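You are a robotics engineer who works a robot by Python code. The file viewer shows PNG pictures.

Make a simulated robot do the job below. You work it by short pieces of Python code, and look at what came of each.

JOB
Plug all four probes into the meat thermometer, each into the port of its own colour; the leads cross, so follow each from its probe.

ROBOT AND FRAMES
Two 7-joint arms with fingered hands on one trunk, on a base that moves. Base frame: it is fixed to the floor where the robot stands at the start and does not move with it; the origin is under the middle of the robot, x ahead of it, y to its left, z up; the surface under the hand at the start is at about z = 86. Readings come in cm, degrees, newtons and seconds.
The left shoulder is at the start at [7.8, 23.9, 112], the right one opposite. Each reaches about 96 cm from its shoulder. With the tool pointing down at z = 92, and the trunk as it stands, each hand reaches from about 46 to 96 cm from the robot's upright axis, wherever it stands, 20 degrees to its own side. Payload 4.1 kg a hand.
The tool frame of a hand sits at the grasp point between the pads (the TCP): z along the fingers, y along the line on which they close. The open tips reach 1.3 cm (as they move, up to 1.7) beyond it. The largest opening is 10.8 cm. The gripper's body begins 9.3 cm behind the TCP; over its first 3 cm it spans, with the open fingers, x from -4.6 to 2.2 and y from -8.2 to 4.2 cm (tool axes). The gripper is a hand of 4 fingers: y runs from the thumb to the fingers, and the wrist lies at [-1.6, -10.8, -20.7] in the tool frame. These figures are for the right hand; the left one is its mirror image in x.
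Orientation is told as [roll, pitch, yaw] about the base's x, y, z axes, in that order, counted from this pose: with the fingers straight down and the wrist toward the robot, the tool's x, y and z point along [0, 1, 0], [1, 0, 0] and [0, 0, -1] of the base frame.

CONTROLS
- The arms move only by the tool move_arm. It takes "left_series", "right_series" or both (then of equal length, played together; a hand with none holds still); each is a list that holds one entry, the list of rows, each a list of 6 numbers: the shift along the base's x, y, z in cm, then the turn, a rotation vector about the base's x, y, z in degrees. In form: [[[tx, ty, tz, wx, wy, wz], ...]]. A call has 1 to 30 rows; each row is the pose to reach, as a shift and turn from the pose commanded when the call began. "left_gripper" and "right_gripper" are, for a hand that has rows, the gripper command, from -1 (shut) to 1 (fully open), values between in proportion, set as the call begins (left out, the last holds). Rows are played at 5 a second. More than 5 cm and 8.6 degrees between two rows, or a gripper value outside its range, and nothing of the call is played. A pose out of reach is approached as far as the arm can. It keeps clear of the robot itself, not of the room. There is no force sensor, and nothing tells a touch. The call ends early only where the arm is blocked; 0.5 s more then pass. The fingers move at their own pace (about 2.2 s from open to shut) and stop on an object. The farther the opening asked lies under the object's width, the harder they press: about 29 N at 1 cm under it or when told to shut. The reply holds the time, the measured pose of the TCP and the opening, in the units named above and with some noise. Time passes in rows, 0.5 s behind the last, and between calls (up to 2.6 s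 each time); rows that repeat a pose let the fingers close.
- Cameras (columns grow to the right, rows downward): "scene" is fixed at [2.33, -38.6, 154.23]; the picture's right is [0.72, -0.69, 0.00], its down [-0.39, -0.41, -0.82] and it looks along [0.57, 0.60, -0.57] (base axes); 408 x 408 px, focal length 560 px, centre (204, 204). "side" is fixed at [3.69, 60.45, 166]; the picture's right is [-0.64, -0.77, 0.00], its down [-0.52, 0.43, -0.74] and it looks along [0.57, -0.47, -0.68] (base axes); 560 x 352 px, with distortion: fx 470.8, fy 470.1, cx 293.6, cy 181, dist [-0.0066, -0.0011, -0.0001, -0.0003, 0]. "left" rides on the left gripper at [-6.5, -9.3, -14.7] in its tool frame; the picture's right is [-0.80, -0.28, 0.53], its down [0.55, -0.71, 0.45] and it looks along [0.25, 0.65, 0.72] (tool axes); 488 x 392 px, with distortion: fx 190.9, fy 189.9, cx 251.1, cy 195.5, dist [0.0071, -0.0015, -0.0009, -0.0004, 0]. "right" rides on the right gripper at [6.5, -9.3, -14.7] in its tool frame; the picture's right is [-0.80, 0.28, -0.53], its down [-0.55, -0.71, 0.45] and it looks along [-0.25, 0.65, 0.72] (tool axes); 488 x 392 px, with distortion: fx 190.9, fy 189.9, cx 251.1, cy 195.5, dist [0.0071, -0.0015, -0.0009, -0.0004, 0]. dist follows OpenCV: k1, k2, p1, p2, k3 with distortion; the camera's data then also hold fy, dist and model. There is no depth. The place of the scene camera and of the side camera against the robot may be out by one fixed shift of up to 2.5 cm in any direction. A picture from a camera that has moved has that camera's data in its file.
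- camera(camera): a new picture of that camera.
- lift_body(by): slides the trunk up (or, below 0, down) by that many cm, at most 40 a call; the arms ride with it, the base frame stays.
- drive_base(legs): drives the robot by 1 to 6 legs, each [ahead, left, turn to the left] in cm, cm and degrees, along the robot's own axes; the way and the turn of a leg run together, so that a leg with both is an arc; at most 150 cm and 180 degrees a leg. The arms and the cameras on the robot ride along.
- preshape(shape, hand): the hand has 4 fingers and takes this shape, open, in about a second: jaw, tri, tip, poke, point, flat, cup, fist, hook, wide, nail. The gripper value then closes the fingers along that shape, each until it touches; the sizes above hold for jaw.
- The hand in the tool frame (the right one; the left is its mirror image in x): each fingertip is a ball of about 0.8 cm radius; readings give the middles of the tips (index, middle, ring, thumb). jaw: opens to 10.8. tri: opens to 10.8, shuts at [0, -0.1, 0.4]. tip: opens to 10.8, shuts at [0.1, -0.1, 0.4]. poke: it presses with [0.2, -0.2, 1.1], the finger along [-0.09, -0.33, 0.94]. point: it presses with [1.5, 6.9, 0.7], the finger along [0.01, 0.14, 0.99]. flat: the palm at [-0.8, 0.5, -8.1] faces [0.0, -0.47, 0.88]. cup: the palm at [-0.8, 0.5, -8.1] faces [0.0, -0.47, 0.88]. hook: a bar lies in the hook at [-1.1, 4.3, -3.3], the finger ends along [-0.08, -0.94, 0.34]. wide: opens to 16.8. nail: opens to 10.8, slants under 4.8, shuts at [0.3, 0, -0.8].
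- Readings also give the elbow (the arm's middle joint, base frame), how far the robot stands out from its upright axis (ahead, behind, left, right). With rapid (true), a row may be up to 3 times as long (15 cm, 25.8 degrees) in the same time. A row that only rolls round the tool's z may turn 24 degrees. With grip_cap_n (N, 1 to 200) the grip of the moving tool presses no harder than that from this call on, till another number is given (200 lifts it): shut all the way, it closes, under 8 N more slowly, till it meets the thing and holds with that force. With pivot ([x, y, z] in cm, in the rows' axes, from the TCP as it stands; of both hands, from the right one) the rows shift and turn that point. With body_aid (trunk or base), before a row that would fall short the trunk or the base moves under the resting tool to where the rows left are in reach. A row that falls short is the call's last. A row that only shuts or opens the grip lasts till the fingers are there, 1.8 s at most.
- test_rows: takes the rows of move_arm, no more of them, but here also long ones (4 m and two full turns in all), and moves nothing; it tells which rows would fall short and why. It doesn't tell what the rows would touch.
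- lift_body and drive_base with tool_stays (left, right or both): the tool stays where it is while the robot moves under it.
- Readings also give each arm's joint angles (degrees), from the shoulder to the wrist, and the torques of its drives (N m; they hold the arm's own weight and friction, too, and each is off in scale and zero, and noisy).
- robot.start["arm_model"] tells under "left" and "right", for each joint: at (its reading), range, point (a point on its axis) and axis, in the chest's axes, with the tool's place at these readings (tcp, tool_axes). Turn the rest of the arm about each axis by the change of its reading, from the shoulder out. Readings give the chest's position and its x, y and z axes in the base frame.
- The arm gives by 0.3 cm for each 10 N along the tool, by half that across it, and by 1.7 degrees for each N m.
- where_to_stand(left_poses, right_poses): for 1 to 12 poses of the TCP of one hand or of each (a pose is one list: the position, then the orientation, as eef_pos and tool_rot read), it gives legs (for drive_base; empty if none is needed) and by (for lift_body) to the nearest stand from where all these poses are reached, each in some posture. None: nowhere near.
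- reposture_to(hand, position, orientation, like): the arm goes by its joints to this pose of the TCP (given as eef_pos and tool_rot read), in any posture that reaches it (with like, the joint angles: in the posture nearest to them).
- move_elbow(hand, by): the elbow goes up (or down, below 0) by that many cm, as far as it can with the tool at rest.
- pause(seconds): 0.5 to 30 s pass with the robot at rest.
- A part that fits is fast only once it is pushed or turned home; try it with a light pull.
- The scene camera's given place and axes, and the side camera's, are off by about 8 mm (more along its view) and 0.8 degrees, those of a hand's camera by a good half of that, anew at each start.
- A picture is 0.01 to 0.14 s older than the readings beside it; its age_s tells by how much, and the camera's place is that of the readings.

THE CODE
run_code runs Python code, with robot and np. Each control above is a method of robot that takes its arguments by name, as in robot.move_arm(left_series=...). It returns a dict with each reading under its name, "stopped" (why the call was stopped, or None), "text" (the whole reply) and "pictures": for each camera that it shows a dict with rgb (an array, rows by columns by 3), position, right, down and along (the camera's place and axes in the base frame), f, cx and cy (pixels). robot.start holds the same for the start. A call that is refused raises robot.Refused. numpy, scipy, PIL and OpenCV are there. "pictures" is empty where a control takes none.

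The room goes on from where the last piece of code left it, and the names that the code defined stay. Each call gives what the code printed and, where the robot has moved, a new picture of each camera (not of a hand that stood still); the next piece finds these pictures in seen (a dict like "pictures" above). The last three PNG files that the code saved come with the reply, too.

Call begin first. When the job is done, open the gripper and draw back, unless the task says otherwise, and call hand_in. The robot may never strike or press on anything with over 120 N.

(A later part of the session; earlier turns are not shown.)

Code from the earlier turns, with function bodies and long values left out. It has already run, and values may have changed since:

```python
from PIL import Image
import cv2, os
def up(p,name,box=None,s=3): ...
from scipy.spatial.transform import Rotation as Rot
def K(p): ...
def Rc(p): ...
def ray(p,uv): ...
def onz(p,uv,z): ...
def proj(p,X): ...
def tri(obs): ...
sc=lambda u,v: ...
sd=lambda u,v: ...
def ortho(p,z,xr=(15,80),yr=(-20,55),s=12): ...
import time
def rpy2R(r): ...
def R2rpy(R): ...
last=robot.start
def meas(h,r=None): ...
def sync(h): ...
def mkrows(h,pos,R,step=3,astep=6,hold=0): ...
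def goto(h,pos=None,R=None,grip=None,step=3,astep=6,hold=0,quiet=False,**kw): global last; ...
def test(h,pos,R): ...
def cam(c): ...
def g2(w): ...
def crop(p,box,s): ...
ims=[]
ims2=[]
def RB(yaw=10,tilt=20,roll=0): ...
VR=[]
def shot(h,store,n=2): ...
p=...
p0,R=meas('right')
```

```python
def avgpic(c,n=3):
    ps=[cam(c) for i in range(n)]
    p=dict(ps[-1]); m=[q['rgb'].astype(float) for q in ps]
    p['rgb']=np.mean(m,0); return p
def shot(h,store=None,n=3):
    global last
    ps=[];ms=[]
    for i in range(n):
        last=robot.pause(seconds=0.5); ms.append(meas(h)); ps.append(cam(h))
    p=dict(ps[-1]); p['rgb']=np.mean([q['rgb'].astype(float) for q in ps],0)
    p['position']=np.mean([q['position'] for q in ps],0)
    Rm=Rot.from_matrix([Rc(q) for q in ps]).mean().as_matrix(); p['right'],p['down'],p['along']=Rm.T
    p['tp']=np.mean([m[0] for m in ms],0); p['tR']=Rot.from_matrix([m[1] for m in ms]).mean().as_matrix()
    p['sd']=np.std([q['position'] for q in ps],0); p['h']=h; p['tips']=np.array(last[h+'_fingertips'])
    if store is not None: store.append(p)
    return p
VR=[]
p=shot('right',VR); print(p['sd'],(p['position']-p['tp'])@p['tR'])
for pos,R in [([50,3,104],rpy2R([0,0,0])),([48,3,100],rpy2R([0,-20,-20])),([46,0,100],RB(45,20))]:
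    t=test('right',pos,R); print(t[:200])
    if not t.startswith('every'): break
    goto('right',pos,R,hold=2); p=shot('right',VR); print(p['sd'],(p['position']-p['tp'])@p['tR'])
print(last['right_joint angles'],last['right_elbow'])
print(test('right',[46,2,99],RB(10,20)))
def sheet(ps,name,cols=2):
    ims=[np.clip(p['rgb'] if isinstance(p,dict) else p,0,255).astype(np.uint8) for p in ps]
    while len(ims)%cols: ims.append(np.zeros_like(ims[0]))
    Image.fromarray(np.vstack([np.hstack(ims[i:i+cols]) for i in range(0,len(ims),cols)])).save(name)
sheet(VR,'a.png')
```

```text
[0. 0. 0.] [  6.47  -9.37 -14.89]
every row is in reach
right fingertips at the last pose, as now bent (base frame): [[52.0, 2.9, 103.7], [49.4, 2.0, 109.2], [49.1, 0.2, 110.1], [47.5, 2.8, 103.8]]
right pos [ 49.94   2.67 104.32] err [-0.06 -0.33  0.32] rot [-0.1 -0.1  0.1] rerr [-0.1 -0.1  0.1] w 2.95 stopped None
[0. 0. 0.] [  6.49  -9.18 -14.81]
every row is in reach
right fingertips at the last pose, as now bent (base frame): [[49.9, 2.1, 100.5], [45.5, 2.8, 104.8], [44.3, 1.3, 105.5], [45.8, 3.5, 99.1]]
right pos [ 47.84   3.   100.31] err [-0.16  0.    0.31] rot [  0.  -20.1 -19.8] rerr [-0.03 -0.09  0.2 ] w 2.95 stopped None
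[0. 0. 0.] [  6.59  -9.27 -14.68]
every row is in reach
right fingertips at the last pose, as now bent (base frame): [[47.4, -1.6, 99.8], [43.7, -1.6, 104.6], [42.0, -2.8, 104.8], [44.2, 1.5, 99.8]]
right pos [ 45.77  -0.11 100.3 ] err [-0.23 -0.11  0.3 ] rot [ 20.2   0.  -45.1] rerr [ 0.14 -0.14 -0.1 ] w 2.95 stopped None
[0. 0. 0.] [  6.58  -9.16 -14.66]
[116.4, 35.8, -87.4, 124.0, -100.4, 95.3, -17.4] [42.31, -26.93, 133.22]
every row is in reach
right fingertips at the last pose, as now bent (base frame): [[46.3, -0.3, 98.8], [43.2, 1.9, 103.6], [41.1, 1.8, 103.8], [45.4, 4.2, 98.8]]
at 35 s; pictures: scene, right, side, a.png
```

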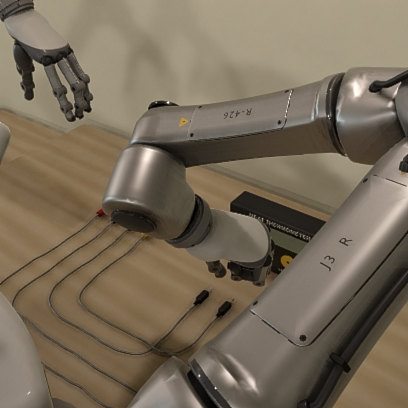

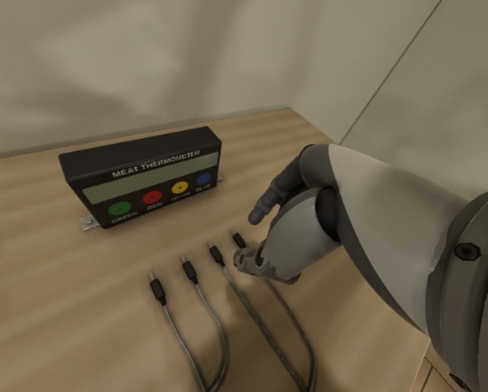

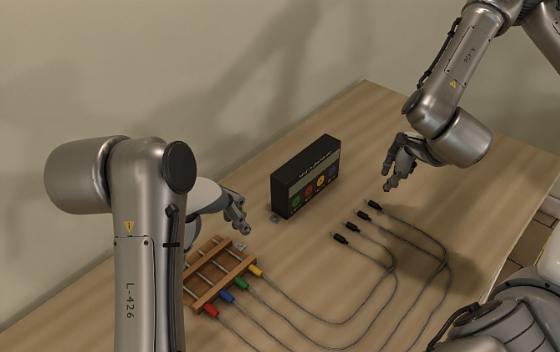

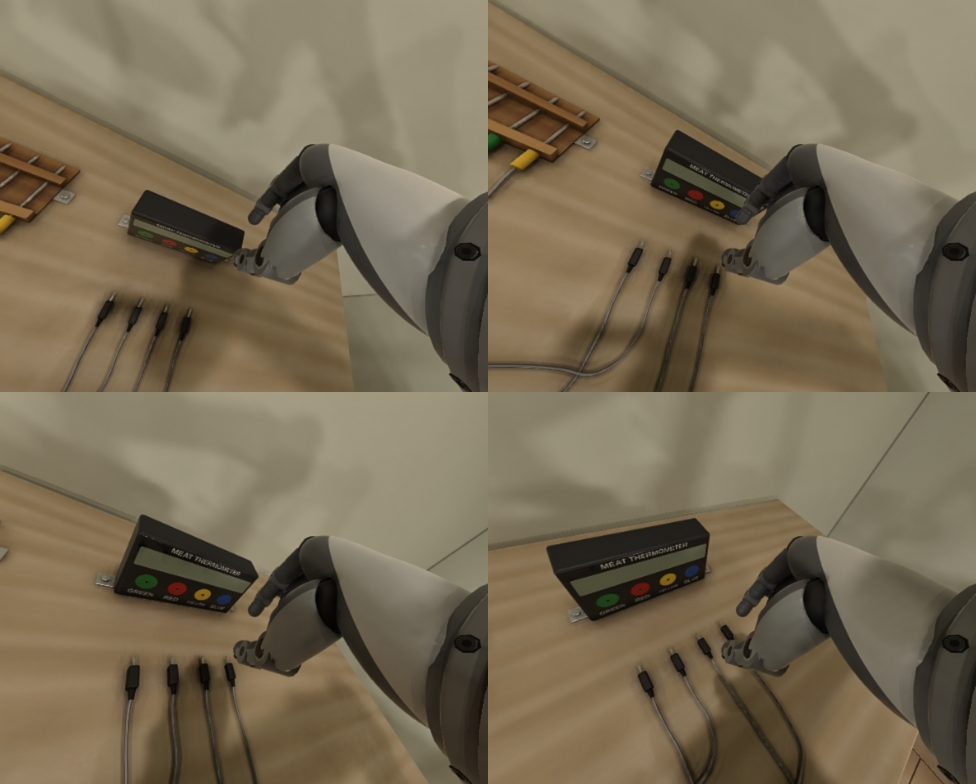

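```python
for pos,R in [([44,-4,97],RB(10,20)),([36,-8,97],RB(10,10)),([44,3,95],RB(10,20)),([52,2,95],RB(10,25)),([52,-6,95],RB(25,25)),([48,-8,96],RB(60,15))]:
    t=test('right',pos,R); print(t[:200].split('\n')[0])
    if not t.startswith('every'): continue
    goto('right',pos,R,hold=3); p=shot('right',VR,2); print((p['position']-p['tp'])@p['tR'],last['right_joint angles'],last['right_elbow'])
sheet(VR[4:],'a.png',3)
```

```text
every row is in reach
right pos [43.8  -4.12 97.29] err [-0.2  -0.12  0.29] rot [ 20.2  -0.3 -79.9] rerr [-0.26 -0.25  0.1 ] w 2.95 stopped None
[  6.49  -9.37 -14.82] [119.7, 28.1, -98.3, 117.5, -83.0, 97.7, 12.6] [42.17, -21.51, 134.08]
every row is in reach
right pos [35.73 -7.92 97.29] err [-0.27  0.08  0.29] rot [ 10.4  -0.3 -80.2] rerr [-0.23 -0.45 -0.2 ] w 2.95 stopped None
[  6.61  -9.44 -14.84] [119.1, 30.8, -95.7, 127.7, -73.5, 96.8, 15.9] [42.45, -23.15, 133.88]
every row is in reach
right pos [43.81  2.9  95.2 ] err [-0.19 -0.1   0.2 ] rot [ 19.7  -0.2 -80. ] rerr [-0.25  0.26 -0.  ] w 2.95 stopped None
[  6.58  -9.21 -14.78] [119.7, 17.5, -98.0, 106.8, -81.2, 97.4, 12.2] [42.42, -14.5, 131.88]
every row is in reach
right pos [51.65  2.03 95.09] err [-0.35  0.03  0.09] rot [ 25.1  -0.5 -80.2] rerr [-0.48 -0.18 -0.2 ] w 2.95 stopped None
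[  6.52  -9.11 -14.69] [118.4, 20.2, -101.8, 100.6, -89.0, 95.8, 6.0] [42.98, -16.87, 131.53]
every row is in reach
right pos [51.57 -6.2  95.  ] err [-0.43 -0.2   0.  ] rot [ 25.    0.  -65.1] rerr [ 0.   0.  -0.1] w 2.95 stopped None
[  6.59  -9.06 -14.88] [118.8, 35.3, -105.5, 119.3, -101.4, 87.5, -0.8] [42.03, -26.34, 133.89]
every row is in reach
right pos [47.92 -8.17 96.06] err [-0.08 -0.17  0.06] rot [ 15.2  -0.1 -30.2] rerr [ 0.12 -0.19 -0.2 ] w 2.95 stopped None
[  6.59  -9.28 -14.98] [121.8, 48.9, -106.3, 131.9, -109.9, 73.3, -33.2] [38.38, -34.6, 136.46]
at 50 s; pictures: scene, right, side, a.png
```

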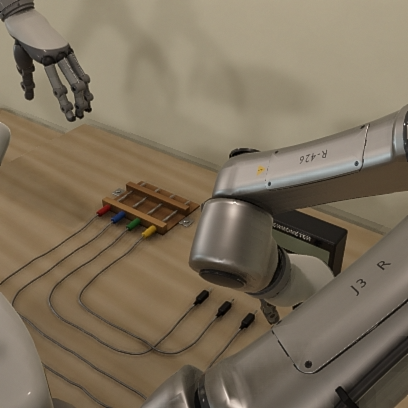

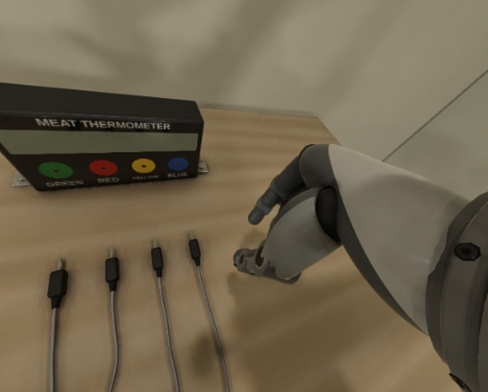

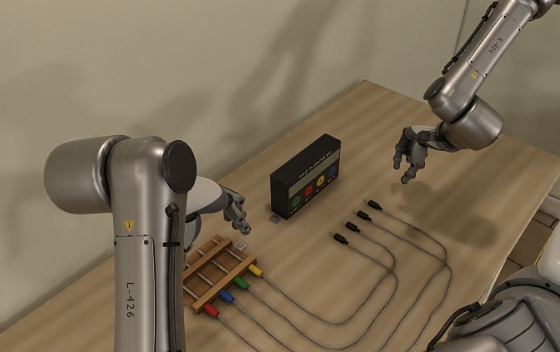

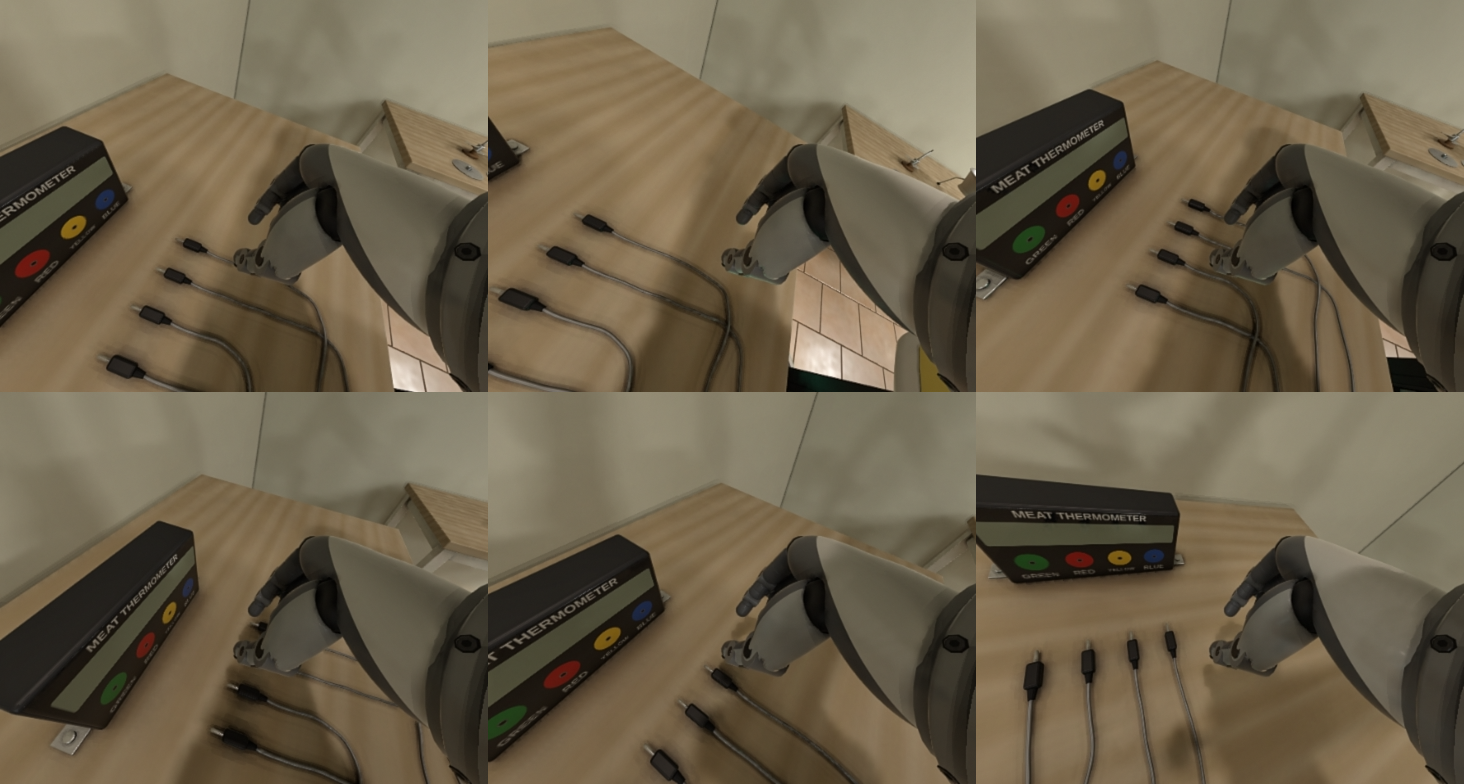

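```python
def cr(p,box,s,gam=1.0):
    a=np.clip(p['rgb'],0,255)/255.; a=(a**gam*255).astype(np.float32)
    x0,y0,x1,y1=box
    M=np.array([[1/s,0,x0+0.5/s-0.5],[0,1/s,y0+0.5/s-0.5]])
    return np.clip(cv2.warpAffine(a,M,(int((x1-x0)*s),int((y1-y0)*s)),flags=cv2.INTER_CUBIC|cv2.WARP_INVERSE_MAP),0,255)
sheet([cr(VR[4],(85,330,165,392),8,.6),cr(VR[5],(0,265,80,327),8,.6),cr(VR[9],(20,250,100,312),8,.6),cr(VR[4],(0,235,80,297),8,.6)],'a.png')
sheet([cr(VR[5],(190,280,290,380),6,.7),cr(VR[6],(220,285,320,385),6,.7)],'b.png')
```

```text
at 50 s; pictures: a.png, b.png
```

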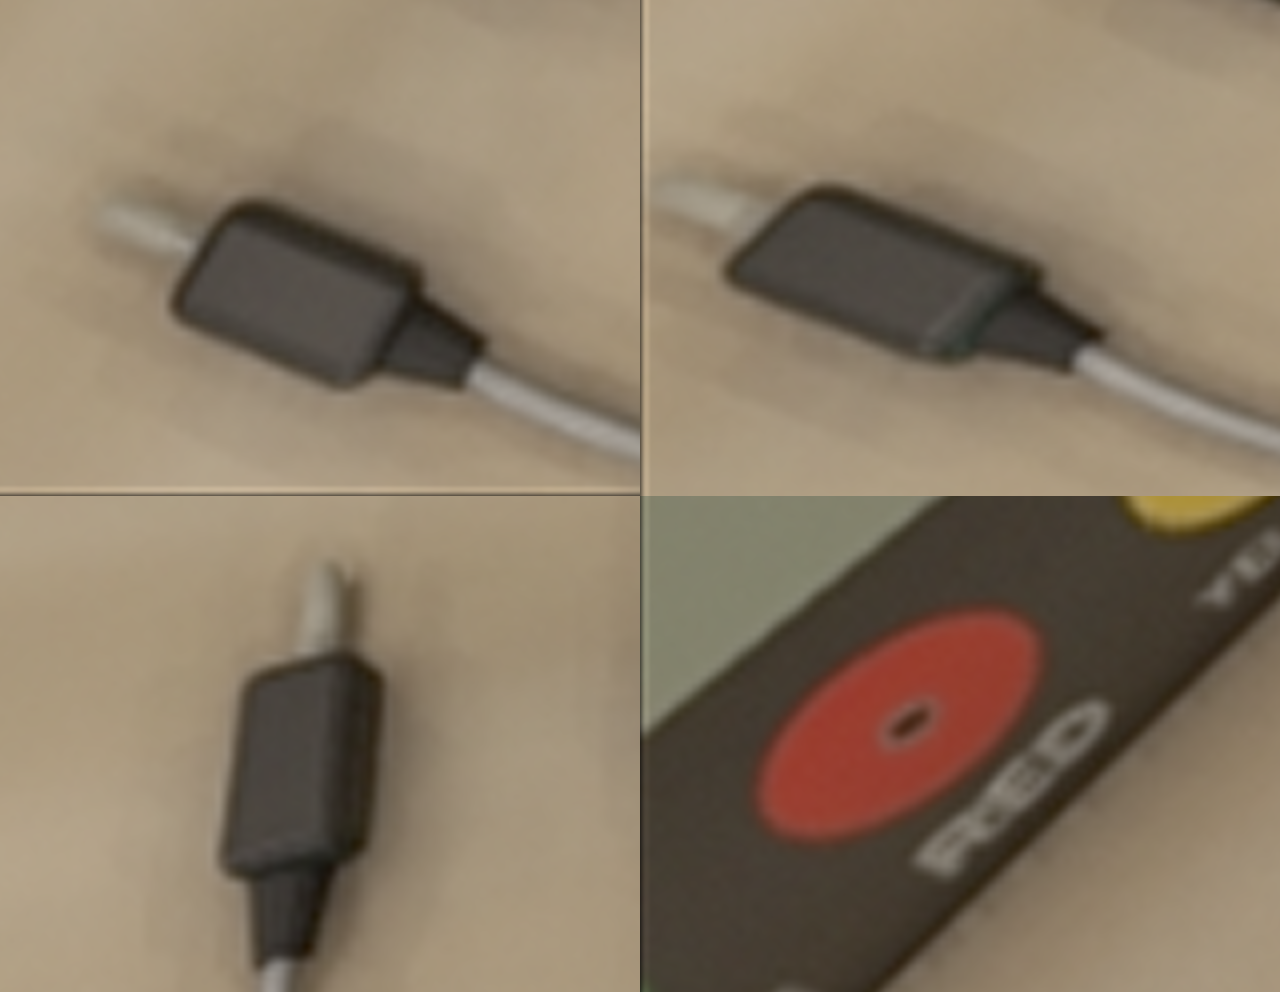

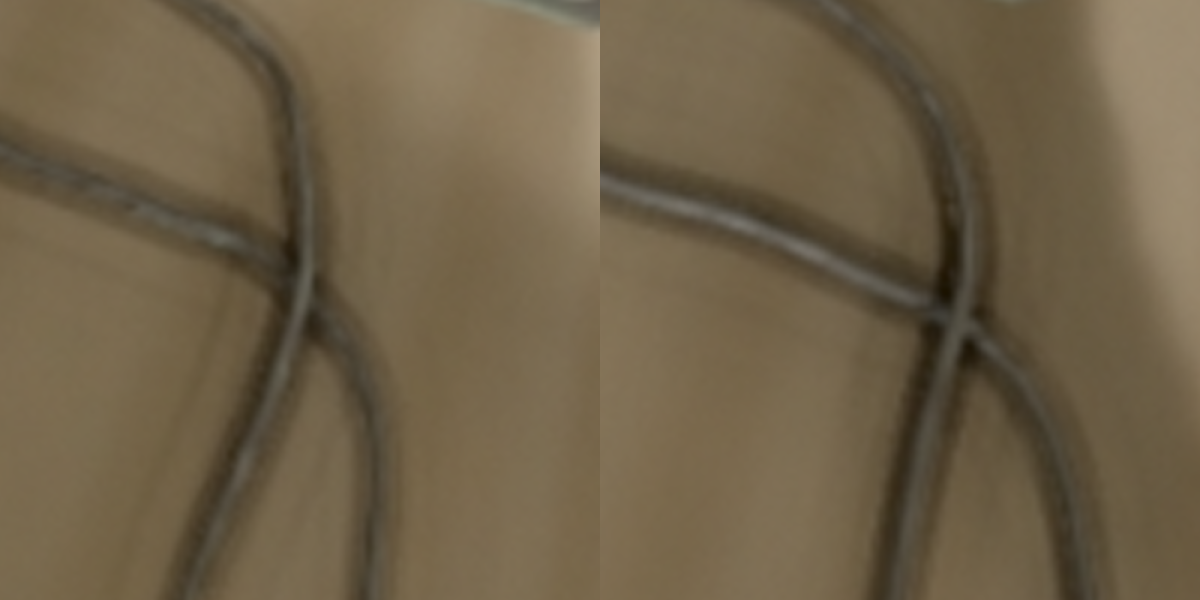

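```python
from scipy import ndimage as ndi
from scipy.optimize import least_squares
def undist(p,uv):
    k,d=K(p); n=cv2.undistortPoints(np.asarray(uv,float).reshape(-1,1,2),k,d)[:,0]
    return np.c_[n,np.ones(len(n))]
def contour_sub(score,seed,thr,win=32,S=4):
    u,v=int(round(seed[0])),int(round(seed[1])); H,W=score.shape
    if not(2<u<W-3 and 2<v<H-3): return None
    x0,y0,x1,y1=max(u-win,0),max(v-win,0),min(u+win,W),min(v+win,H)
    a=cv2.resize(score[y0:y1,x0:x1].astype(np.float32),None,fx=S,fy=S,interpolation=cv2.INTER_CUBIC)
    m=ndi.binary_fill_holes(a>thr); lab,n=ndi.label(m)
    if n==0: return None
    dist,idx=ndi.distance_transform_edt(lab==0,return_indices=True)
    sy,sx=int((v-y0+.5)*S),int((u-x0+.5)*S)
    if dist[sy,sx]>6*S: return None
    m=(lab==lab[idx[0][sy,sx],idx[1][sy,sx]])
    c=max(cv2.findContours(m.astype(np.uint8),cv2.RETR_EXTERNAL,cv2.CHAIN_APPROX_NONE)[0],key=len)[:,0].astype(float)
    ok=(c[:,0]>S)&(c[:,1]>S)&(c[:,0]<a.shape[1]-S-1)&(c[:,1]<a.shape[0]-S-1)
    c=c[ok]
    return (c+.5)/S-.5+[x0,y0]
def colscore(im,k):
    R_,G_,B_=im[...,0],im[...,1],im[...,2]
    return [G_-R_*1.0-0*B_, R_-G_*1.3, (R_+G_)/2-1.6*B_, B_-R_][k]
def portcontour(p,k,X):
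    im=p['rgb'].astype(float); s=colscore(im,k); uv=proj(p,X)[0]
    u,v=int(round(uv[0])),int(round(uv[1]))
    if not(3<u<im.shape[1]-4 and 3<v<im.shape[0]-4): return None
    w=s[max(v-7,0):v+8,max(u-7,0):u+8]; hi=np.percentile(w,93)
    lo=[-6,-10,-10,-14][k]
    if hi-lo<18: return None
    return contour_sub(s,uv,(hi+lo)/2)
# rough triangulation with the hand camera alone
obs={'g':[(2,(146,189)),(3,(120,208)),(9,(55,170)),(6,(53,240)),(7,(114,296))],'b':[(2,(224,207)),(3,(204,180)),(9,(178,164)),(6,(145,161)),(4,(105,200))],
'p1':[(2,(132,286)),(3,(157,289)),(9,(57,284)),(4,(121,366)),(6,(173,293))],'p4':[(2,(230,280)),(3,(239,239)),(9,(195,249)),(4,(193,244)),(5,(105,222))]}
T={k:tri([(VR[i],uv) for i,uv in o]) for k,o in obs.items()}
for k in T: print(k,T[k])
ports0=[T['g'][0]+(T['b'][0]-T['g'][0])*i/3 for i in range(4)]
plugs0=[T['p1'][0]+(T['p4'][0]-T['p1'][0])*i/3 for i in range(4)]
def plugcontour(p,X):
    im=p['rgb'].astype(float); uv=proj(p,X)[0]; u,v=int(round(uv[0])),int(round(uv[1]))
    if not(3<u<im.shape[1]-4 and 3<v<im.shape[0]-4): return None
    s=im[...,0]; w=s[max(v-12,0):v+13,max(u-12,0):u+13]
    lo=np.percentile(w,4); hi=np.percentile(w,45)
    return contour_sub(-s,uv,-(lo+0.45*(hi-lo)))
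PC={};QC={}
ims=[]
for i,p in enumerate(VR):
    im=cv2.resize(np.clip(p['rgb'],0,255).astype(np.uint8),None,fx=2,fy=2,interpolation=cv2.INTER_CUBIC)
    for k in range(4):
        for D,c,col in((PC,portcontour(p,k,ports0[k]),(255,255,255)),(QC,plugcontour(p,plugs0[k]),(0,255,255))):
            if c is not None and len(c)>20:
                D[i,k]=c
                for q in c: 
                    im[int(round(q[1]*2+.5)),int(round(q[0]*2+.5))]=col
    ims.append(im[280:784,0:560])
sheet(ims[:6],'a.png',3); sheet(ims[6:],'b.png',2)
```

```text
g (array([60.36, 11.42, 90.01]), [0.12, 0.1, 0.02, 0.16, 0.02])
b (array([62.41, -1.83, 90.04]), [0.21, 0.13, 0.12, 0.15, 0.04])
p1 (array([48.3 ,  9.39, 86.65]), [0.04, 0.05, 0.06, 0.12, 0.11])
p4 (array([50.53, -3.95, 86.65]), [0.08, 0.15, 0.12, 0.11, 0.12])
at 50 s; pictures: a.png, b.png
```

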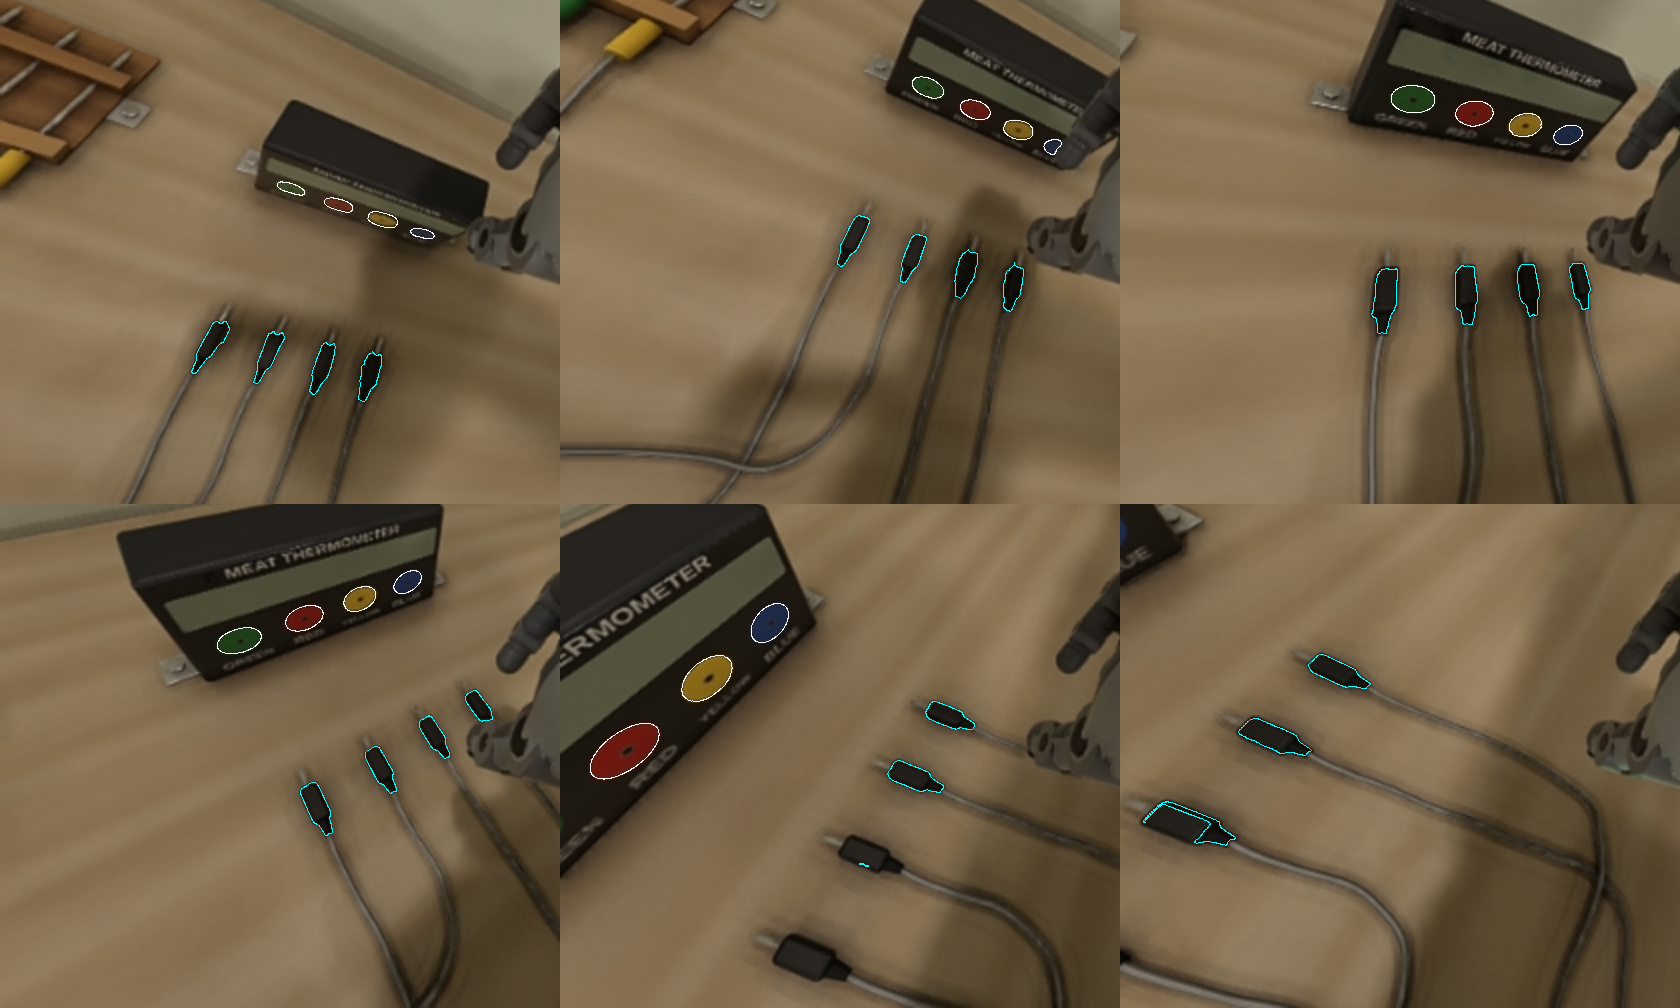

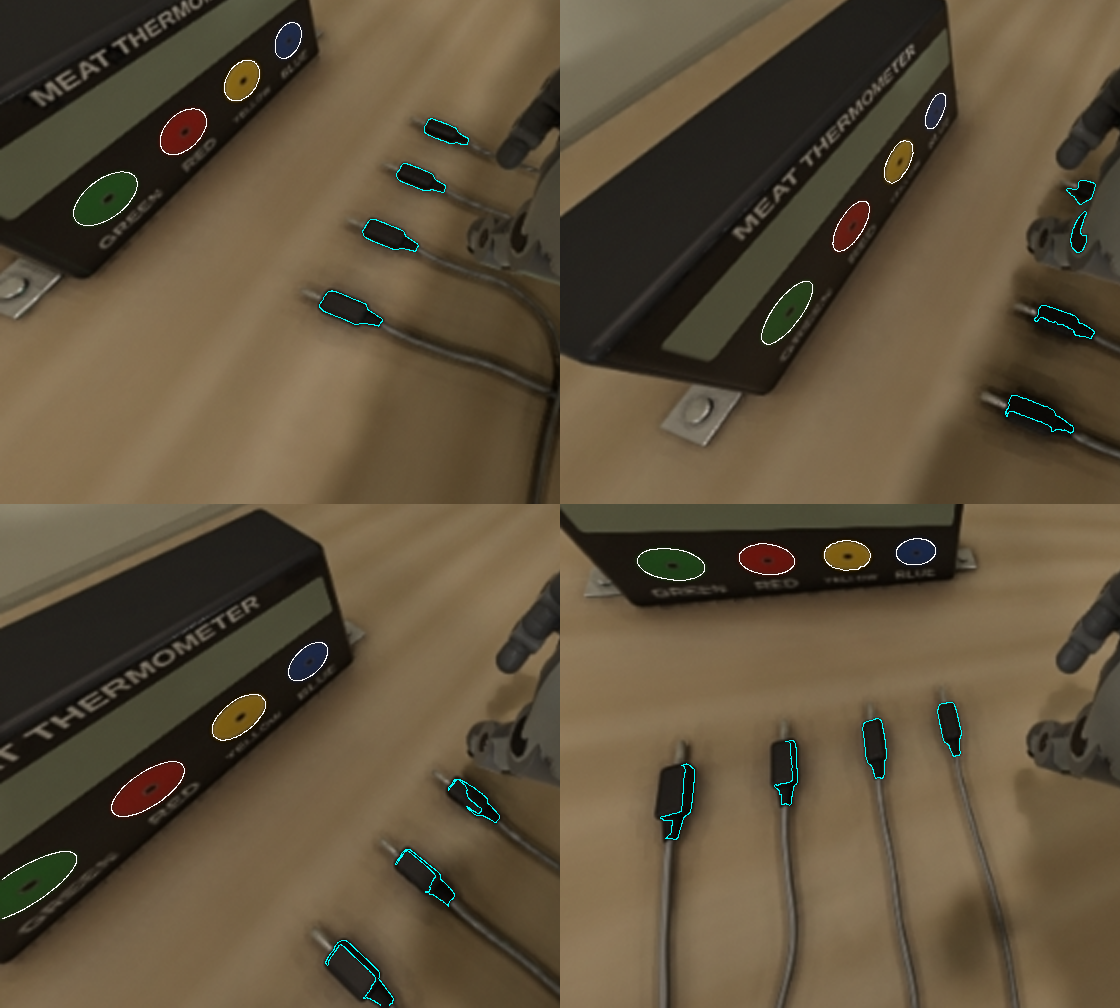

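```python
def plugcontour(p,X):
    im=p['rgb'].astype(float); uv=proj(p,X)[0]; u,v=int(round(uv[0])),int(round(uv[1]))
    if not(3<u<im.shape[1]-4 and 3<v<im.shape[0]-4): return None
    s=im[...,0]; w=s[max(v-20,0):v+21,max(u-20,0):u+21]
    lo=np.median(s[v-2:v+3,u-2:u+3]); hi=np.percentile(w,50)
    return contour_sub(-s,uv,-(lo+0.35*(hi-lo)))
QC={}
for i,p in enumerate(VR):
    for k in range(4):
        c=plugcontour(p,plugs0[k])
        if c is not None and len(c)>20 and (i,k) not in [(7,2),(7,3),(3,3)]: QC[i,k]=c
PC.pop((1,3),None)
def Rz(d): return Rot.from_euler('z',d,degrees=True).as_matrix()
def plug_sdf(q,dims):
    L,W,H,r,cl,r1,r2=dims
    a=np.abs(q)-(np.array([L,W,H])/2-r)
    d=np.linalg.norm(np.maximum(a,0),axis=-1)+np.minimum(a.max(-1),0)-r
    t=-q[...,0]-L/2; rad=np.hypot(q[...,1],q[...,2])-(r1+(r2-r1)*np.clip(t/cl,0,1))
    ax=np.maximum(t-cl,-t-0.3)
    d2=np.hypot(np.maximum(rad,0),np.maximum(ax,0))+np.minimum(np.maximum(rad,ax),0)
    return np.minimum(d,d2)
TS=np.linspace(-2.2,2.2,89)
def sil_res(o,V,c,Rp,dims):
    V=V/np.linalg.norm(V,axis=1)[:,None]; t0=V@(c-o)
    q=((o-c)+V[:,None,:]*(t0[:,None]+TS)[...,None])@Rp
    return plug_sdf(q,dims).min(1)/t0*190
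def port_res(o,V,c,yaw,rad):
    n=Rz(yaw)[:,0]; t=((c-o)@n)/(V@n); X=o+V*t[:,None]-c
    d=np.linalg.norm(X,axis=1); E=c+X/d[:,None]*rad
    # angular distance along the image normal of the rim
    tang=np.cross(n,X/d[:,None]); e=E-o; e/=np.linalg.norm(e,axis=1)[:,None]
    nn=np.cross(e,tang); nn/=np.linalg.norm(nn,axis=1)[:,None]
    nn*=np.sign(np.sum(nn*X,1))[:,None]
    return np.sum(nn*V,1)/np.linalg.norm(V,axis=1)*190
def sub(c,n=28): return c[np.linspace(0,len(c)-1,n+1).astype(int)[:-1]]
PN={k:undist(VR[k[0]],sub(c)) for k,c in PC.items()}; QN={k:undist(VR[k[0]],sub(c,36)) for k,c in QC.items()}
def campose(p,cal,dv=np.zeros(6)):
    R=Rc(p); o=p['position']+R@cal[:3]+dv[:3]
    return o,Rot.from_rotvec(dv[3:],degrees=True).as_matrix()@R@Rot.from_rotvec(cal[3:],degrees=True).as_matrix()
nV=len(VR)
def unpack(x):
    return dict(cal=x[:6],th=x[6:12],pl=x[12:24].reshape(4,3),pz=x[24],dims=x[25:32],bias=x[32:37],dv=x[37:].reshape(-1,6))
def portpos(th,k): return th[:3]+Rz(th[3])[:,1]*th[4]*(1.5-k)
def resid(x):
    u=unpack(x); out=[]; C=[campose(VR[i],u['cal'],u['dv'][i]) for i in range(nV)]
    for (i,k),N in PN.items():
        o,R=C[i]; out.append((port_res(o,N@R.T,portpos(u['th'],k),u['th'][3],u['th'][5])-u['bias'][k])/0.5)
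    for (i,k),N in QN.items():
        o,R=C[i]; out.append((sil_res(o,N@R.T,np.r_[u['pl'][k,:2],u['pz']],Rz(u['pl'][k,2]),u['dims'])-u['bias'][4])/1.0)
    out.append(u['cal']/[.4,.4,.4,.4,.4,.4]); out.append((u['dv']/[.08,.08,.08,.12,.12,.12]).ravel()); out.append(u['bias']/0.2)
    return np.concatenate(out)
x0=np.r_[np.zeros(6),np.mean(ports0,0),9.5,4.5,1.4,np.array([[q[0],q[1],9.5] for q in plugs0]).ravel(),86.65,[2.4,1.3,.9,.15,1.,.4,.25],np.zeros(5),np.zeros(6*nV)]
t=time.time()
sol=least_squares(resid,x0,loss='soft_l1',f_scale=1.5,diff_step=None,max_nfev=25,x_scale=1.0)
U=unpack(sol.x); print(time.time()-t,np.std(sol.fun))
for k,v in U.items(): print(k,np.round(v,3).tolist())
cov=np.linalg.inv(sol.jac.T@sol.jac); print(np.sqrt(np.diag(cov))[:37])
```

```text
24.07717251777649 0.461320202783815
cal [-0.006, -0.039, -0.129, -0.077, -0.041, 0.004]
th [61.649, 4.817, 89.904, 9.429, 4.504, 1.334]
pl [[48.445, 9.45, 8.31], [49.181, 5.049, 9.503], [49.829, 0.589, 8.626], [50.591, -3.854, 8.233]]
pz 86.442
dims [2.449, 1.099, 0.61, -8.221, 4.269, 0.397, -0.389]
bias [0.199, 0.389, 0.6, 0.231, 0.268]
dv [[-0.038, -0.017, 0.016, -0.05, 0.039, 0.042], [0.007, 0.031, -0.007, 0.011, -0.023, 0.012], [0.017, -0.003, -0.024, -0.031, 0.043, 0.076], [-0.003, -0.014, 0.033, -0.007, -0.024, -0.026], [0.003, 0.002, -0.003, 0.003, -0.006, 0.01], [-0.007, -0.007, 0.01, -0.007, -0.001, -0.009], [0.027, -0.022, -0.009, 0.022, -0.024, -0.063], [-0.012, 0.038, 0.102, 0.003, 0.015, -0.055], [-0.037, 0.012, -0.089, 0.06, -0.011, 0.014], [0.043, -0.016, -0.022, -0.022, -0.02, -0.01]]
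code13:58: RuntimeWarning: invalid value encountered in sqrt
  cov=np.linalg.inv(sol.jac.T@sol.jac); print(np.sqrt(np.diag(cov))[:37])
[      0.12       0.13       0.19       0.17       0.17       0.2        0.11       0.09       0.21       0.26       0.02       0.01       0.09       0.07
       0.62       0.09       0.07       0.57       0.09       0.08       0.63       0.09       0.08       0.73       0.22       0.06       0.06       0.06
 1431709.75        nan       0.03        nan       0.07       0.07       0.07       0.06       0.17]
at 50 s; pictures: none, as the robot has not moved
```

```python
x1=sol.x.copy(); x1[12:32]=x0[12:32]; x1[24]=86.5
lb=np.full(len(x1),-np.inf);ub=-lb
lb[25:32]=[2,.8,.5,.05,.6,.2,.1]; ub[25:32]=[3.2,1.8,1.5,.35,1.6,.6,.4]
sol=least_squares(resid,x1,loss='soft_l1',f_scale=1.5,max_nfev=30,bounds=(lb,ub),x_scale='jac')
U=unpack(sol.x); print(np.std(sol.fun))
for k,v in U.items(): print(k,np.round(v,3).tolist())
cov=np.linalg.pinv(sol.jac.T@sol.jac); print(np.sqrt(np.diag(cov))[:37])
def fixcam(p,cal,dv=np.zeros(6)):
    q=dict(p); o,R=campose(p,cal,dv); q['position']=o; q['right'],q['down'],q['along']=R.T; return q
def plugwire(c,Rp,dims,pin=1.4,pr=.175):
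    L,W,H=dims[:3]; segs=[]
    cs=np.array([[a,b,d] for a in(-1,1) for b in(-1,1) for d in(-1,1)])*[L/2,W/2,H/2]
    for i in range(8):
        for j in range(i):
            if np.sum(cs[i]!=cs[j])==1: segs.append((cs[i],cs[j]))
    segs.append(([L/2,0,0],[L/2+pin,0,0])); segs.append(([-L/2,0,0],[-L/2-dims[4],0,0]))
    return [(c+Rp@np.array(a),c+Rp@np.array(b)) for a,b in segs]
def overlay(p,box,s,segs=(),pts=(),gam=.6):
    im=cr(p,box,s,gam).astype(np.uint8).copy()
    f=lambda X:tuple(np.round(((proj(p,X)[0]-box[:2])+.5)*s-.5).astype(int).tolist())
    for a,b in segs: cv2.line(im,f(a),f(b),(0,255,255),1)
    for X in pts: cv2.circle(im,f(X),3,(255,0,255),1)
    return im
ims=[]
for i,k in [(4,0),(5,1),(9,0),(6,0),(8,1),(7,0)]:
    q=fixcam(VR[i],U['cal'],U['dv'][i]); c=np.r_[U['pl'][k,:2],U['pz']]; uv=proj(q,c)[0].round().astype(int)
    ims.append(overlay(q,(uv[0]-30,uv[1]-30,uv[0]+30,uv[1]+30),8,plugwire(c,Rz(U['pl'][k,2]),U['dims'])))
sheet(ims,'a.png',3)
```

```text
0.5400787664037994
cal [-0.016, 0.001, -0.084, -0.058, -0.074, 0.017]
th [61.608, 4.828, 89.91, 9.427, 4.491, 1.33]
pl [[48.414, 9.442, 8.417], [49.141, 5.051, 9.678], [49.757, 0.601, 9.139], [50.561, -3.827, 8.526]]
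pz 86.446
dims [2.685, 1.246, 0.872, 0.05, 1.6, 0.478, 0.1]
bias [0.202, 0.389, 0.599, 0.229, -0.26]
dv [[-0.044, -0.02, 0.006, -0.053, 0.049, 0.047], [0.008, 0.03, -0.004, 0.008, -0.025, 0.015], [0.021, -0.007, -0.013, -0.036, 0.045, 0.078], [-0.005, -0.021, 0.034, -0.011, -0.021, -0.028], [-0.003, 0.002, 0.003, 0.007, 0.005, 0.013], [0.002, 0.001, 0.015, 0.003, -0.011, -0.005], [0.031, -0.035, -0.01, 0.02, -0.017, -0.072], [-0.027, 0.03, 0.109, 0.002, 0.035, -0.068], [-0.024, 0.028, -0.156, 0.072, -0.041, 0.0], [0.039, -0.007, -0.017, -0.018, -0.034, 0.001]]
[0.12 0.13 0.19 0.17 0.17 0.2  0.11 0.09 0.21 0.26 0.02 0.01 0.09 0.07 0.61 0.09 0.07 0.56 0.09 0.07 0.64 0.09 0.08 0.71 0.22 0.06 0.06 0.06 0.06 0.14 0.03
 0.05 0.07 0.07 0.07 0.06 0.17]
at 50 s; pictures: a.png
```

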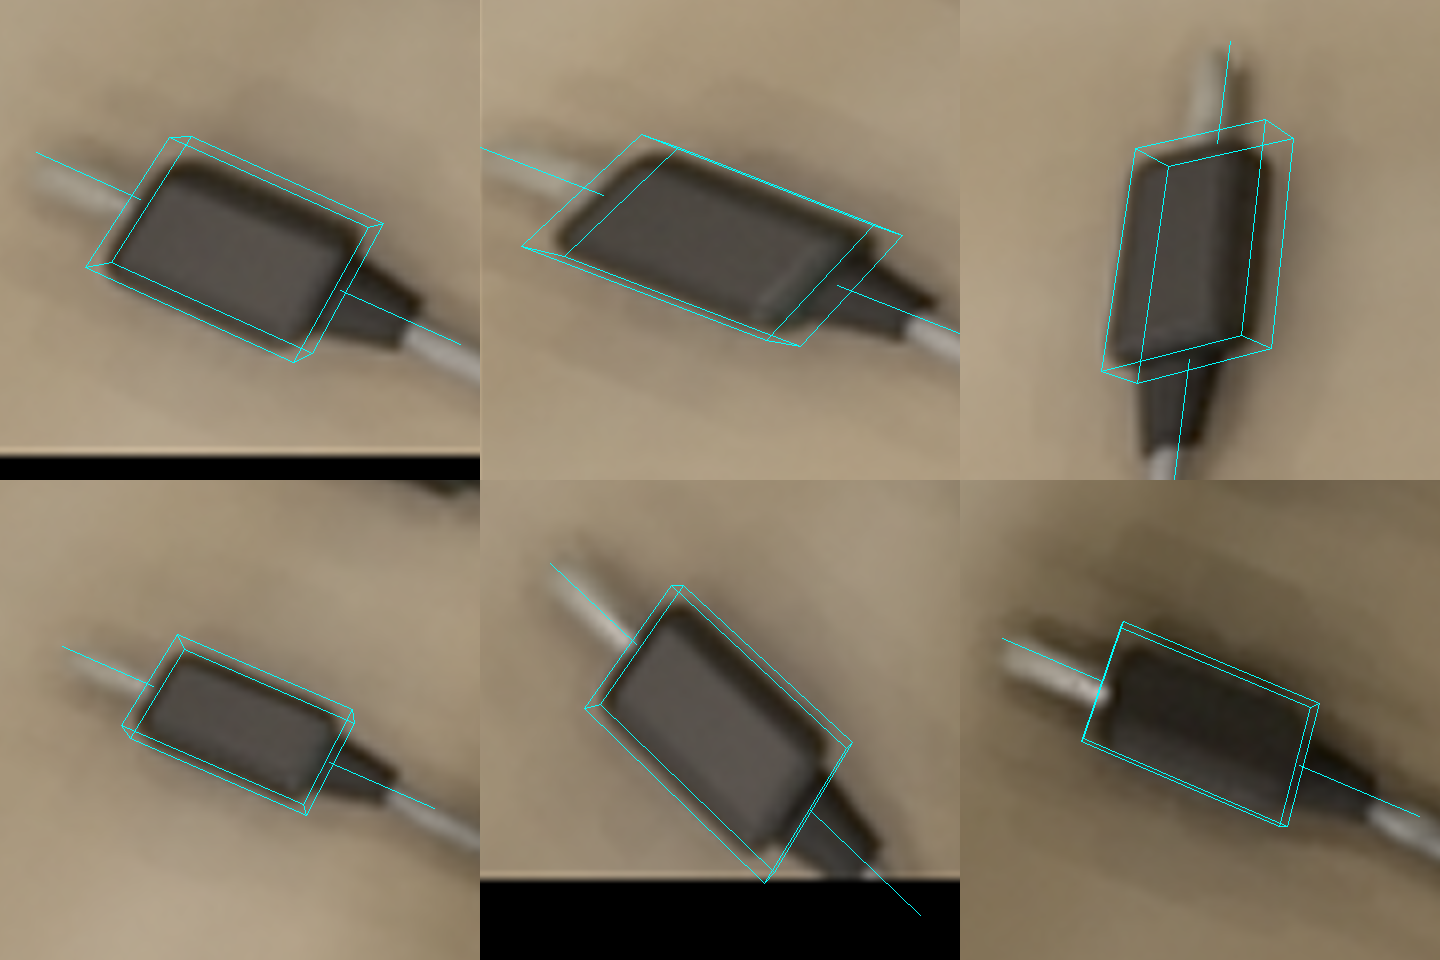

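```python
ims=[]
for i,k in [(4,0),(5,1),(9,0),(6,0),(8,1),(7,0)]:
    q=fixcam(VR[i],U['cal'],U['dv'][i]); c=np.r_[U['pl'][k,:2],U['pz']]; uv=proj(q,c)[0].round().astype(int)
    box=(uv[0]-30,uv[1]-30,uv[0]+30,uv[1]+30)
    im=overlay(q,box,8,plugwire(c,Rz(U['pl'][k,2]),U['dims']),gam=1)
    for w in QC[i,k]: cv2.circle(im,tuple(np.round((w-box[:2]+.5)*8-.5).astype(int).tolist()),1,(255,0,0),-1)
    ims.append(im)
    print(np.round(sil_res(q['position'],QN[i,k]@Rc(q).T,c,Rz(U['pl'][k,2]),U['dims']),1))
sheet(ims,'a.png',3)
```

```text
[-1.1 -0.6 -0.4 -0.6 -0.5 -0.8 -0.1  0.1  0.  -0.  -0.  -0.  -0.1 -0.1 -0.3 -0.7 -0.4 -0.3 -0.2 -0.  -1.  -1.3 -0.7 -0.7 -0.1 -0.3 -0.5 -0.5 -0.5 -0.6 -0.5
 -0.6 -0.6 -0.6 -0.6 -0.8]
[-0.6 -0.8 -0.5 -0.6 -0.6 -0.9 -0.3 -0.3 -0.3 -0.3 -0.3 -0.4 -0.3 -0.2 -0.3 -0.5 -0.5 -0.4 -0.4 -0.2  0.1 -0.9 -1.2 -0.3 -0.2 -0.4 -0.3 -0.5 -0.4 -0.3 -0.4
 -0.3 -0.3 -0.3 -0.4 -0.4]
[ 4.2  2.3  0.2 -0.7 -0.7 -0.8 -0.   0.  -0.  -0.1  0.  -0.1 -0.1 -0.6 -0.1  0.   0.2  0.1 -1.4 -0.8 -0.1 -0.3  0.1  0.2  0.6  0.3 -0.5 -0.4 -0.5 -0.4 -0.5
 -0.6 -0.7 -1.4 -0.1  2.1]
[-1.  -0.5 -0.4 -0.5 -0.5 -0.7 -0.2 -0.1 -0.1  0.  -0.1 -0.2 -0.2 -0.3 -0.4 -0.6 -0.4 -0.2 -0.3  0.1 -0.8 -1.5 -0.8  0.  -0.3 -0.5 -0.6 -0.8 -0.4 -0.3 -0.4
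 -0.5 -0.5 -0.4 -0.5 -0.6]
[-0.8  0.1  0.5 -0.4 -0.  -0.2 -0.6 -0.6 -0.4 -0.4 -0.4 -0.4 -0.3 -0.4 -0.4 -0.6 -1.3 -0.8 -0.5 -1.8 -0.9 -0.3 -0.4 -0.5 -0.7 -0.7 -1.1 -0.5 -0.3 -0.4 -0.4
 -0.3 -0.3 -0.3 -0.2 -0.5]
[-0.  -1.1 -1.3  0.7 -0.  -0.8 -1.4 -0.5 -0.7 -0.4 -1.1 -0.8 -1.1 -1.3 -1.2 -1.3 -1.6 -1.2 -0.4 -0.4 -0.4 -0.3 -0.1 -1.4 -0.8 -0.3 -0.3 -0.2 -0.4 -0.4  0.3
  0.6  0.5  0.3  0.2  0.4]
at 50 s; pictures: a.png
```

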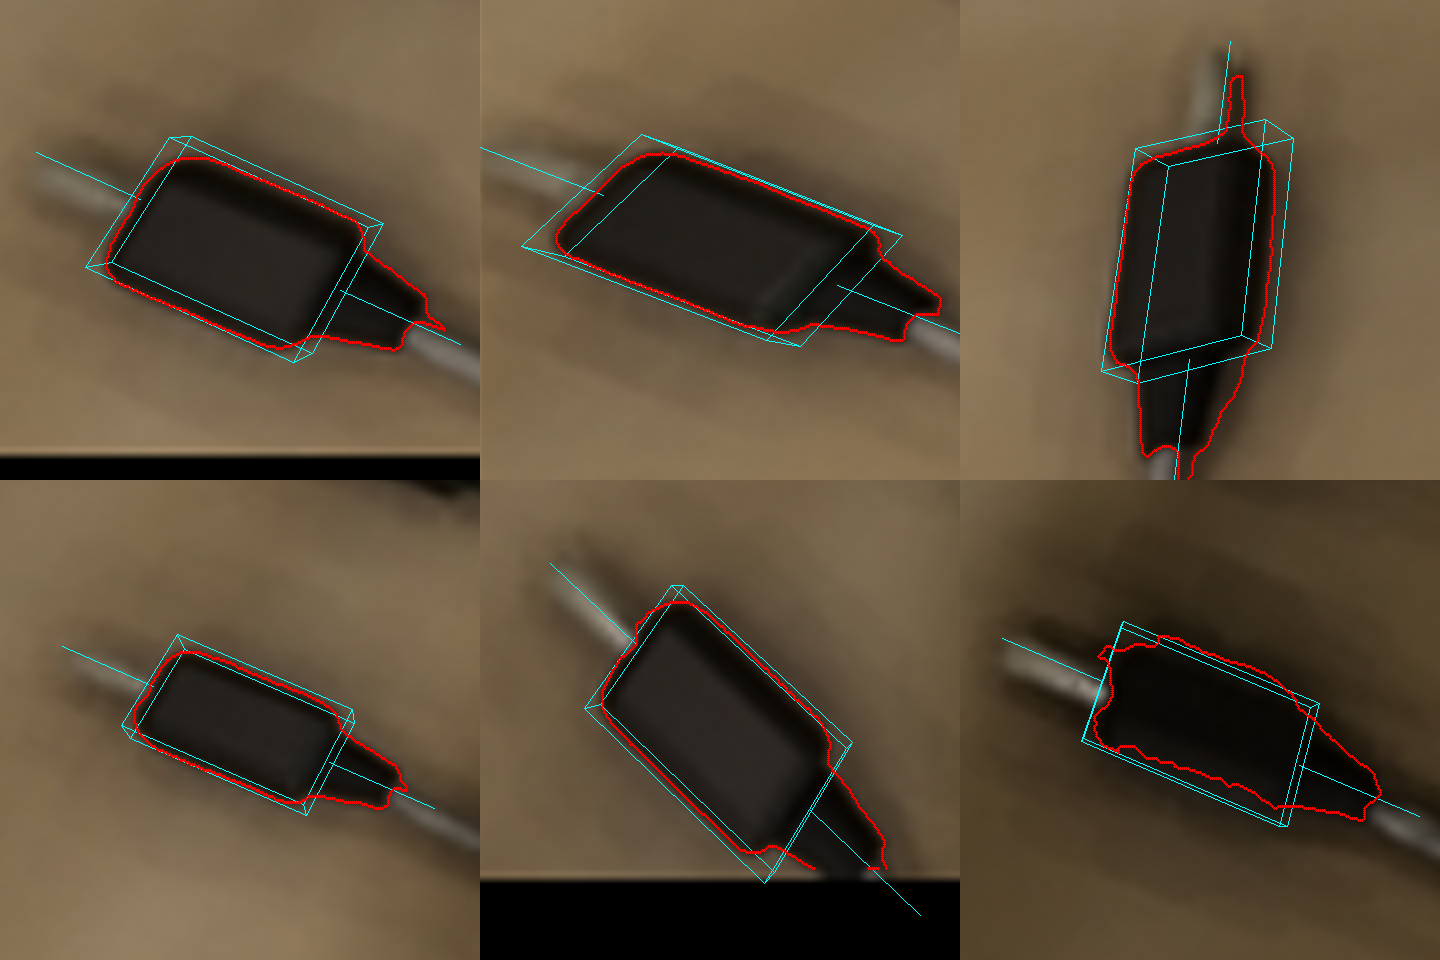

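```python
robot.preshape(shape='fist',hand='left')
pos,R=[62,29,102],rpy2R([0,-50,-40])
t=test('left',pos,R); print(t)
if t.startswith('every'):
    goto('left',pos,R,hold=2); print(last['left_joint angles'],last['left_elbow'])
VL=[]
shot('left',VL,2)
```

```text
every row is in reach
left fingertips at the last pose, as now bent (base frame): [[62.6, 27.2, 105.1], [58.7, 32.9, 105.4], [59.4, 34.4, 105.3], [61.8, 27.4, 106.4]]
left pos [ 58.97  30.66 103.88] err [-3.03  1.66  1.88] rot [  2.6 -42.  -47.8] rerr [ 6.85  4.51 -5.91] w 0.0 stopped stopped in row 11 (left hand): the arm was blocked; the commanded pose is now the measured one
time_s: 55.5
left_eef_pos: [58.97, 30.66, 103.88]
left_tool_rot: [2.6, -42.0, -47.8]
left_gripper_width: 0.0
left_shape: fist
left_fingertips: [[-0.77, 1.5, -1.11], [1.14, -0.7, -6.22], [2.66, -0.98, -6.75], [-0.79, 1.54, -2.39]]
left_joint angles: [12.8, 60.1, 10.6, 127.6, 88.6, -47.0, -10.4]
left_joint torques: [11.69, 14.71, 7.68, 2.65, -0.54, 1.24, 0.03]
left_elbow: [16.39, 57.08, 94.8]
right_eef_pos: [47.9, -8.22, 96.14]
right_tool_rot: [15.2, -0.1, -30.2]
right_gripper_width: 2.95
right_shape: tip
right_fingertips: [[0.03, 2.19, 0.35], [-0.91, -0.41, -5.12], [-2.66, -0.75, -6.0], [-0.1, 
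[12.8, 60.1, 10.6, 127.6, 88.6, -47.0, -10.4] [16.39, 57.08, 94.8]
at 57 s; pictures: scene, left, side
```

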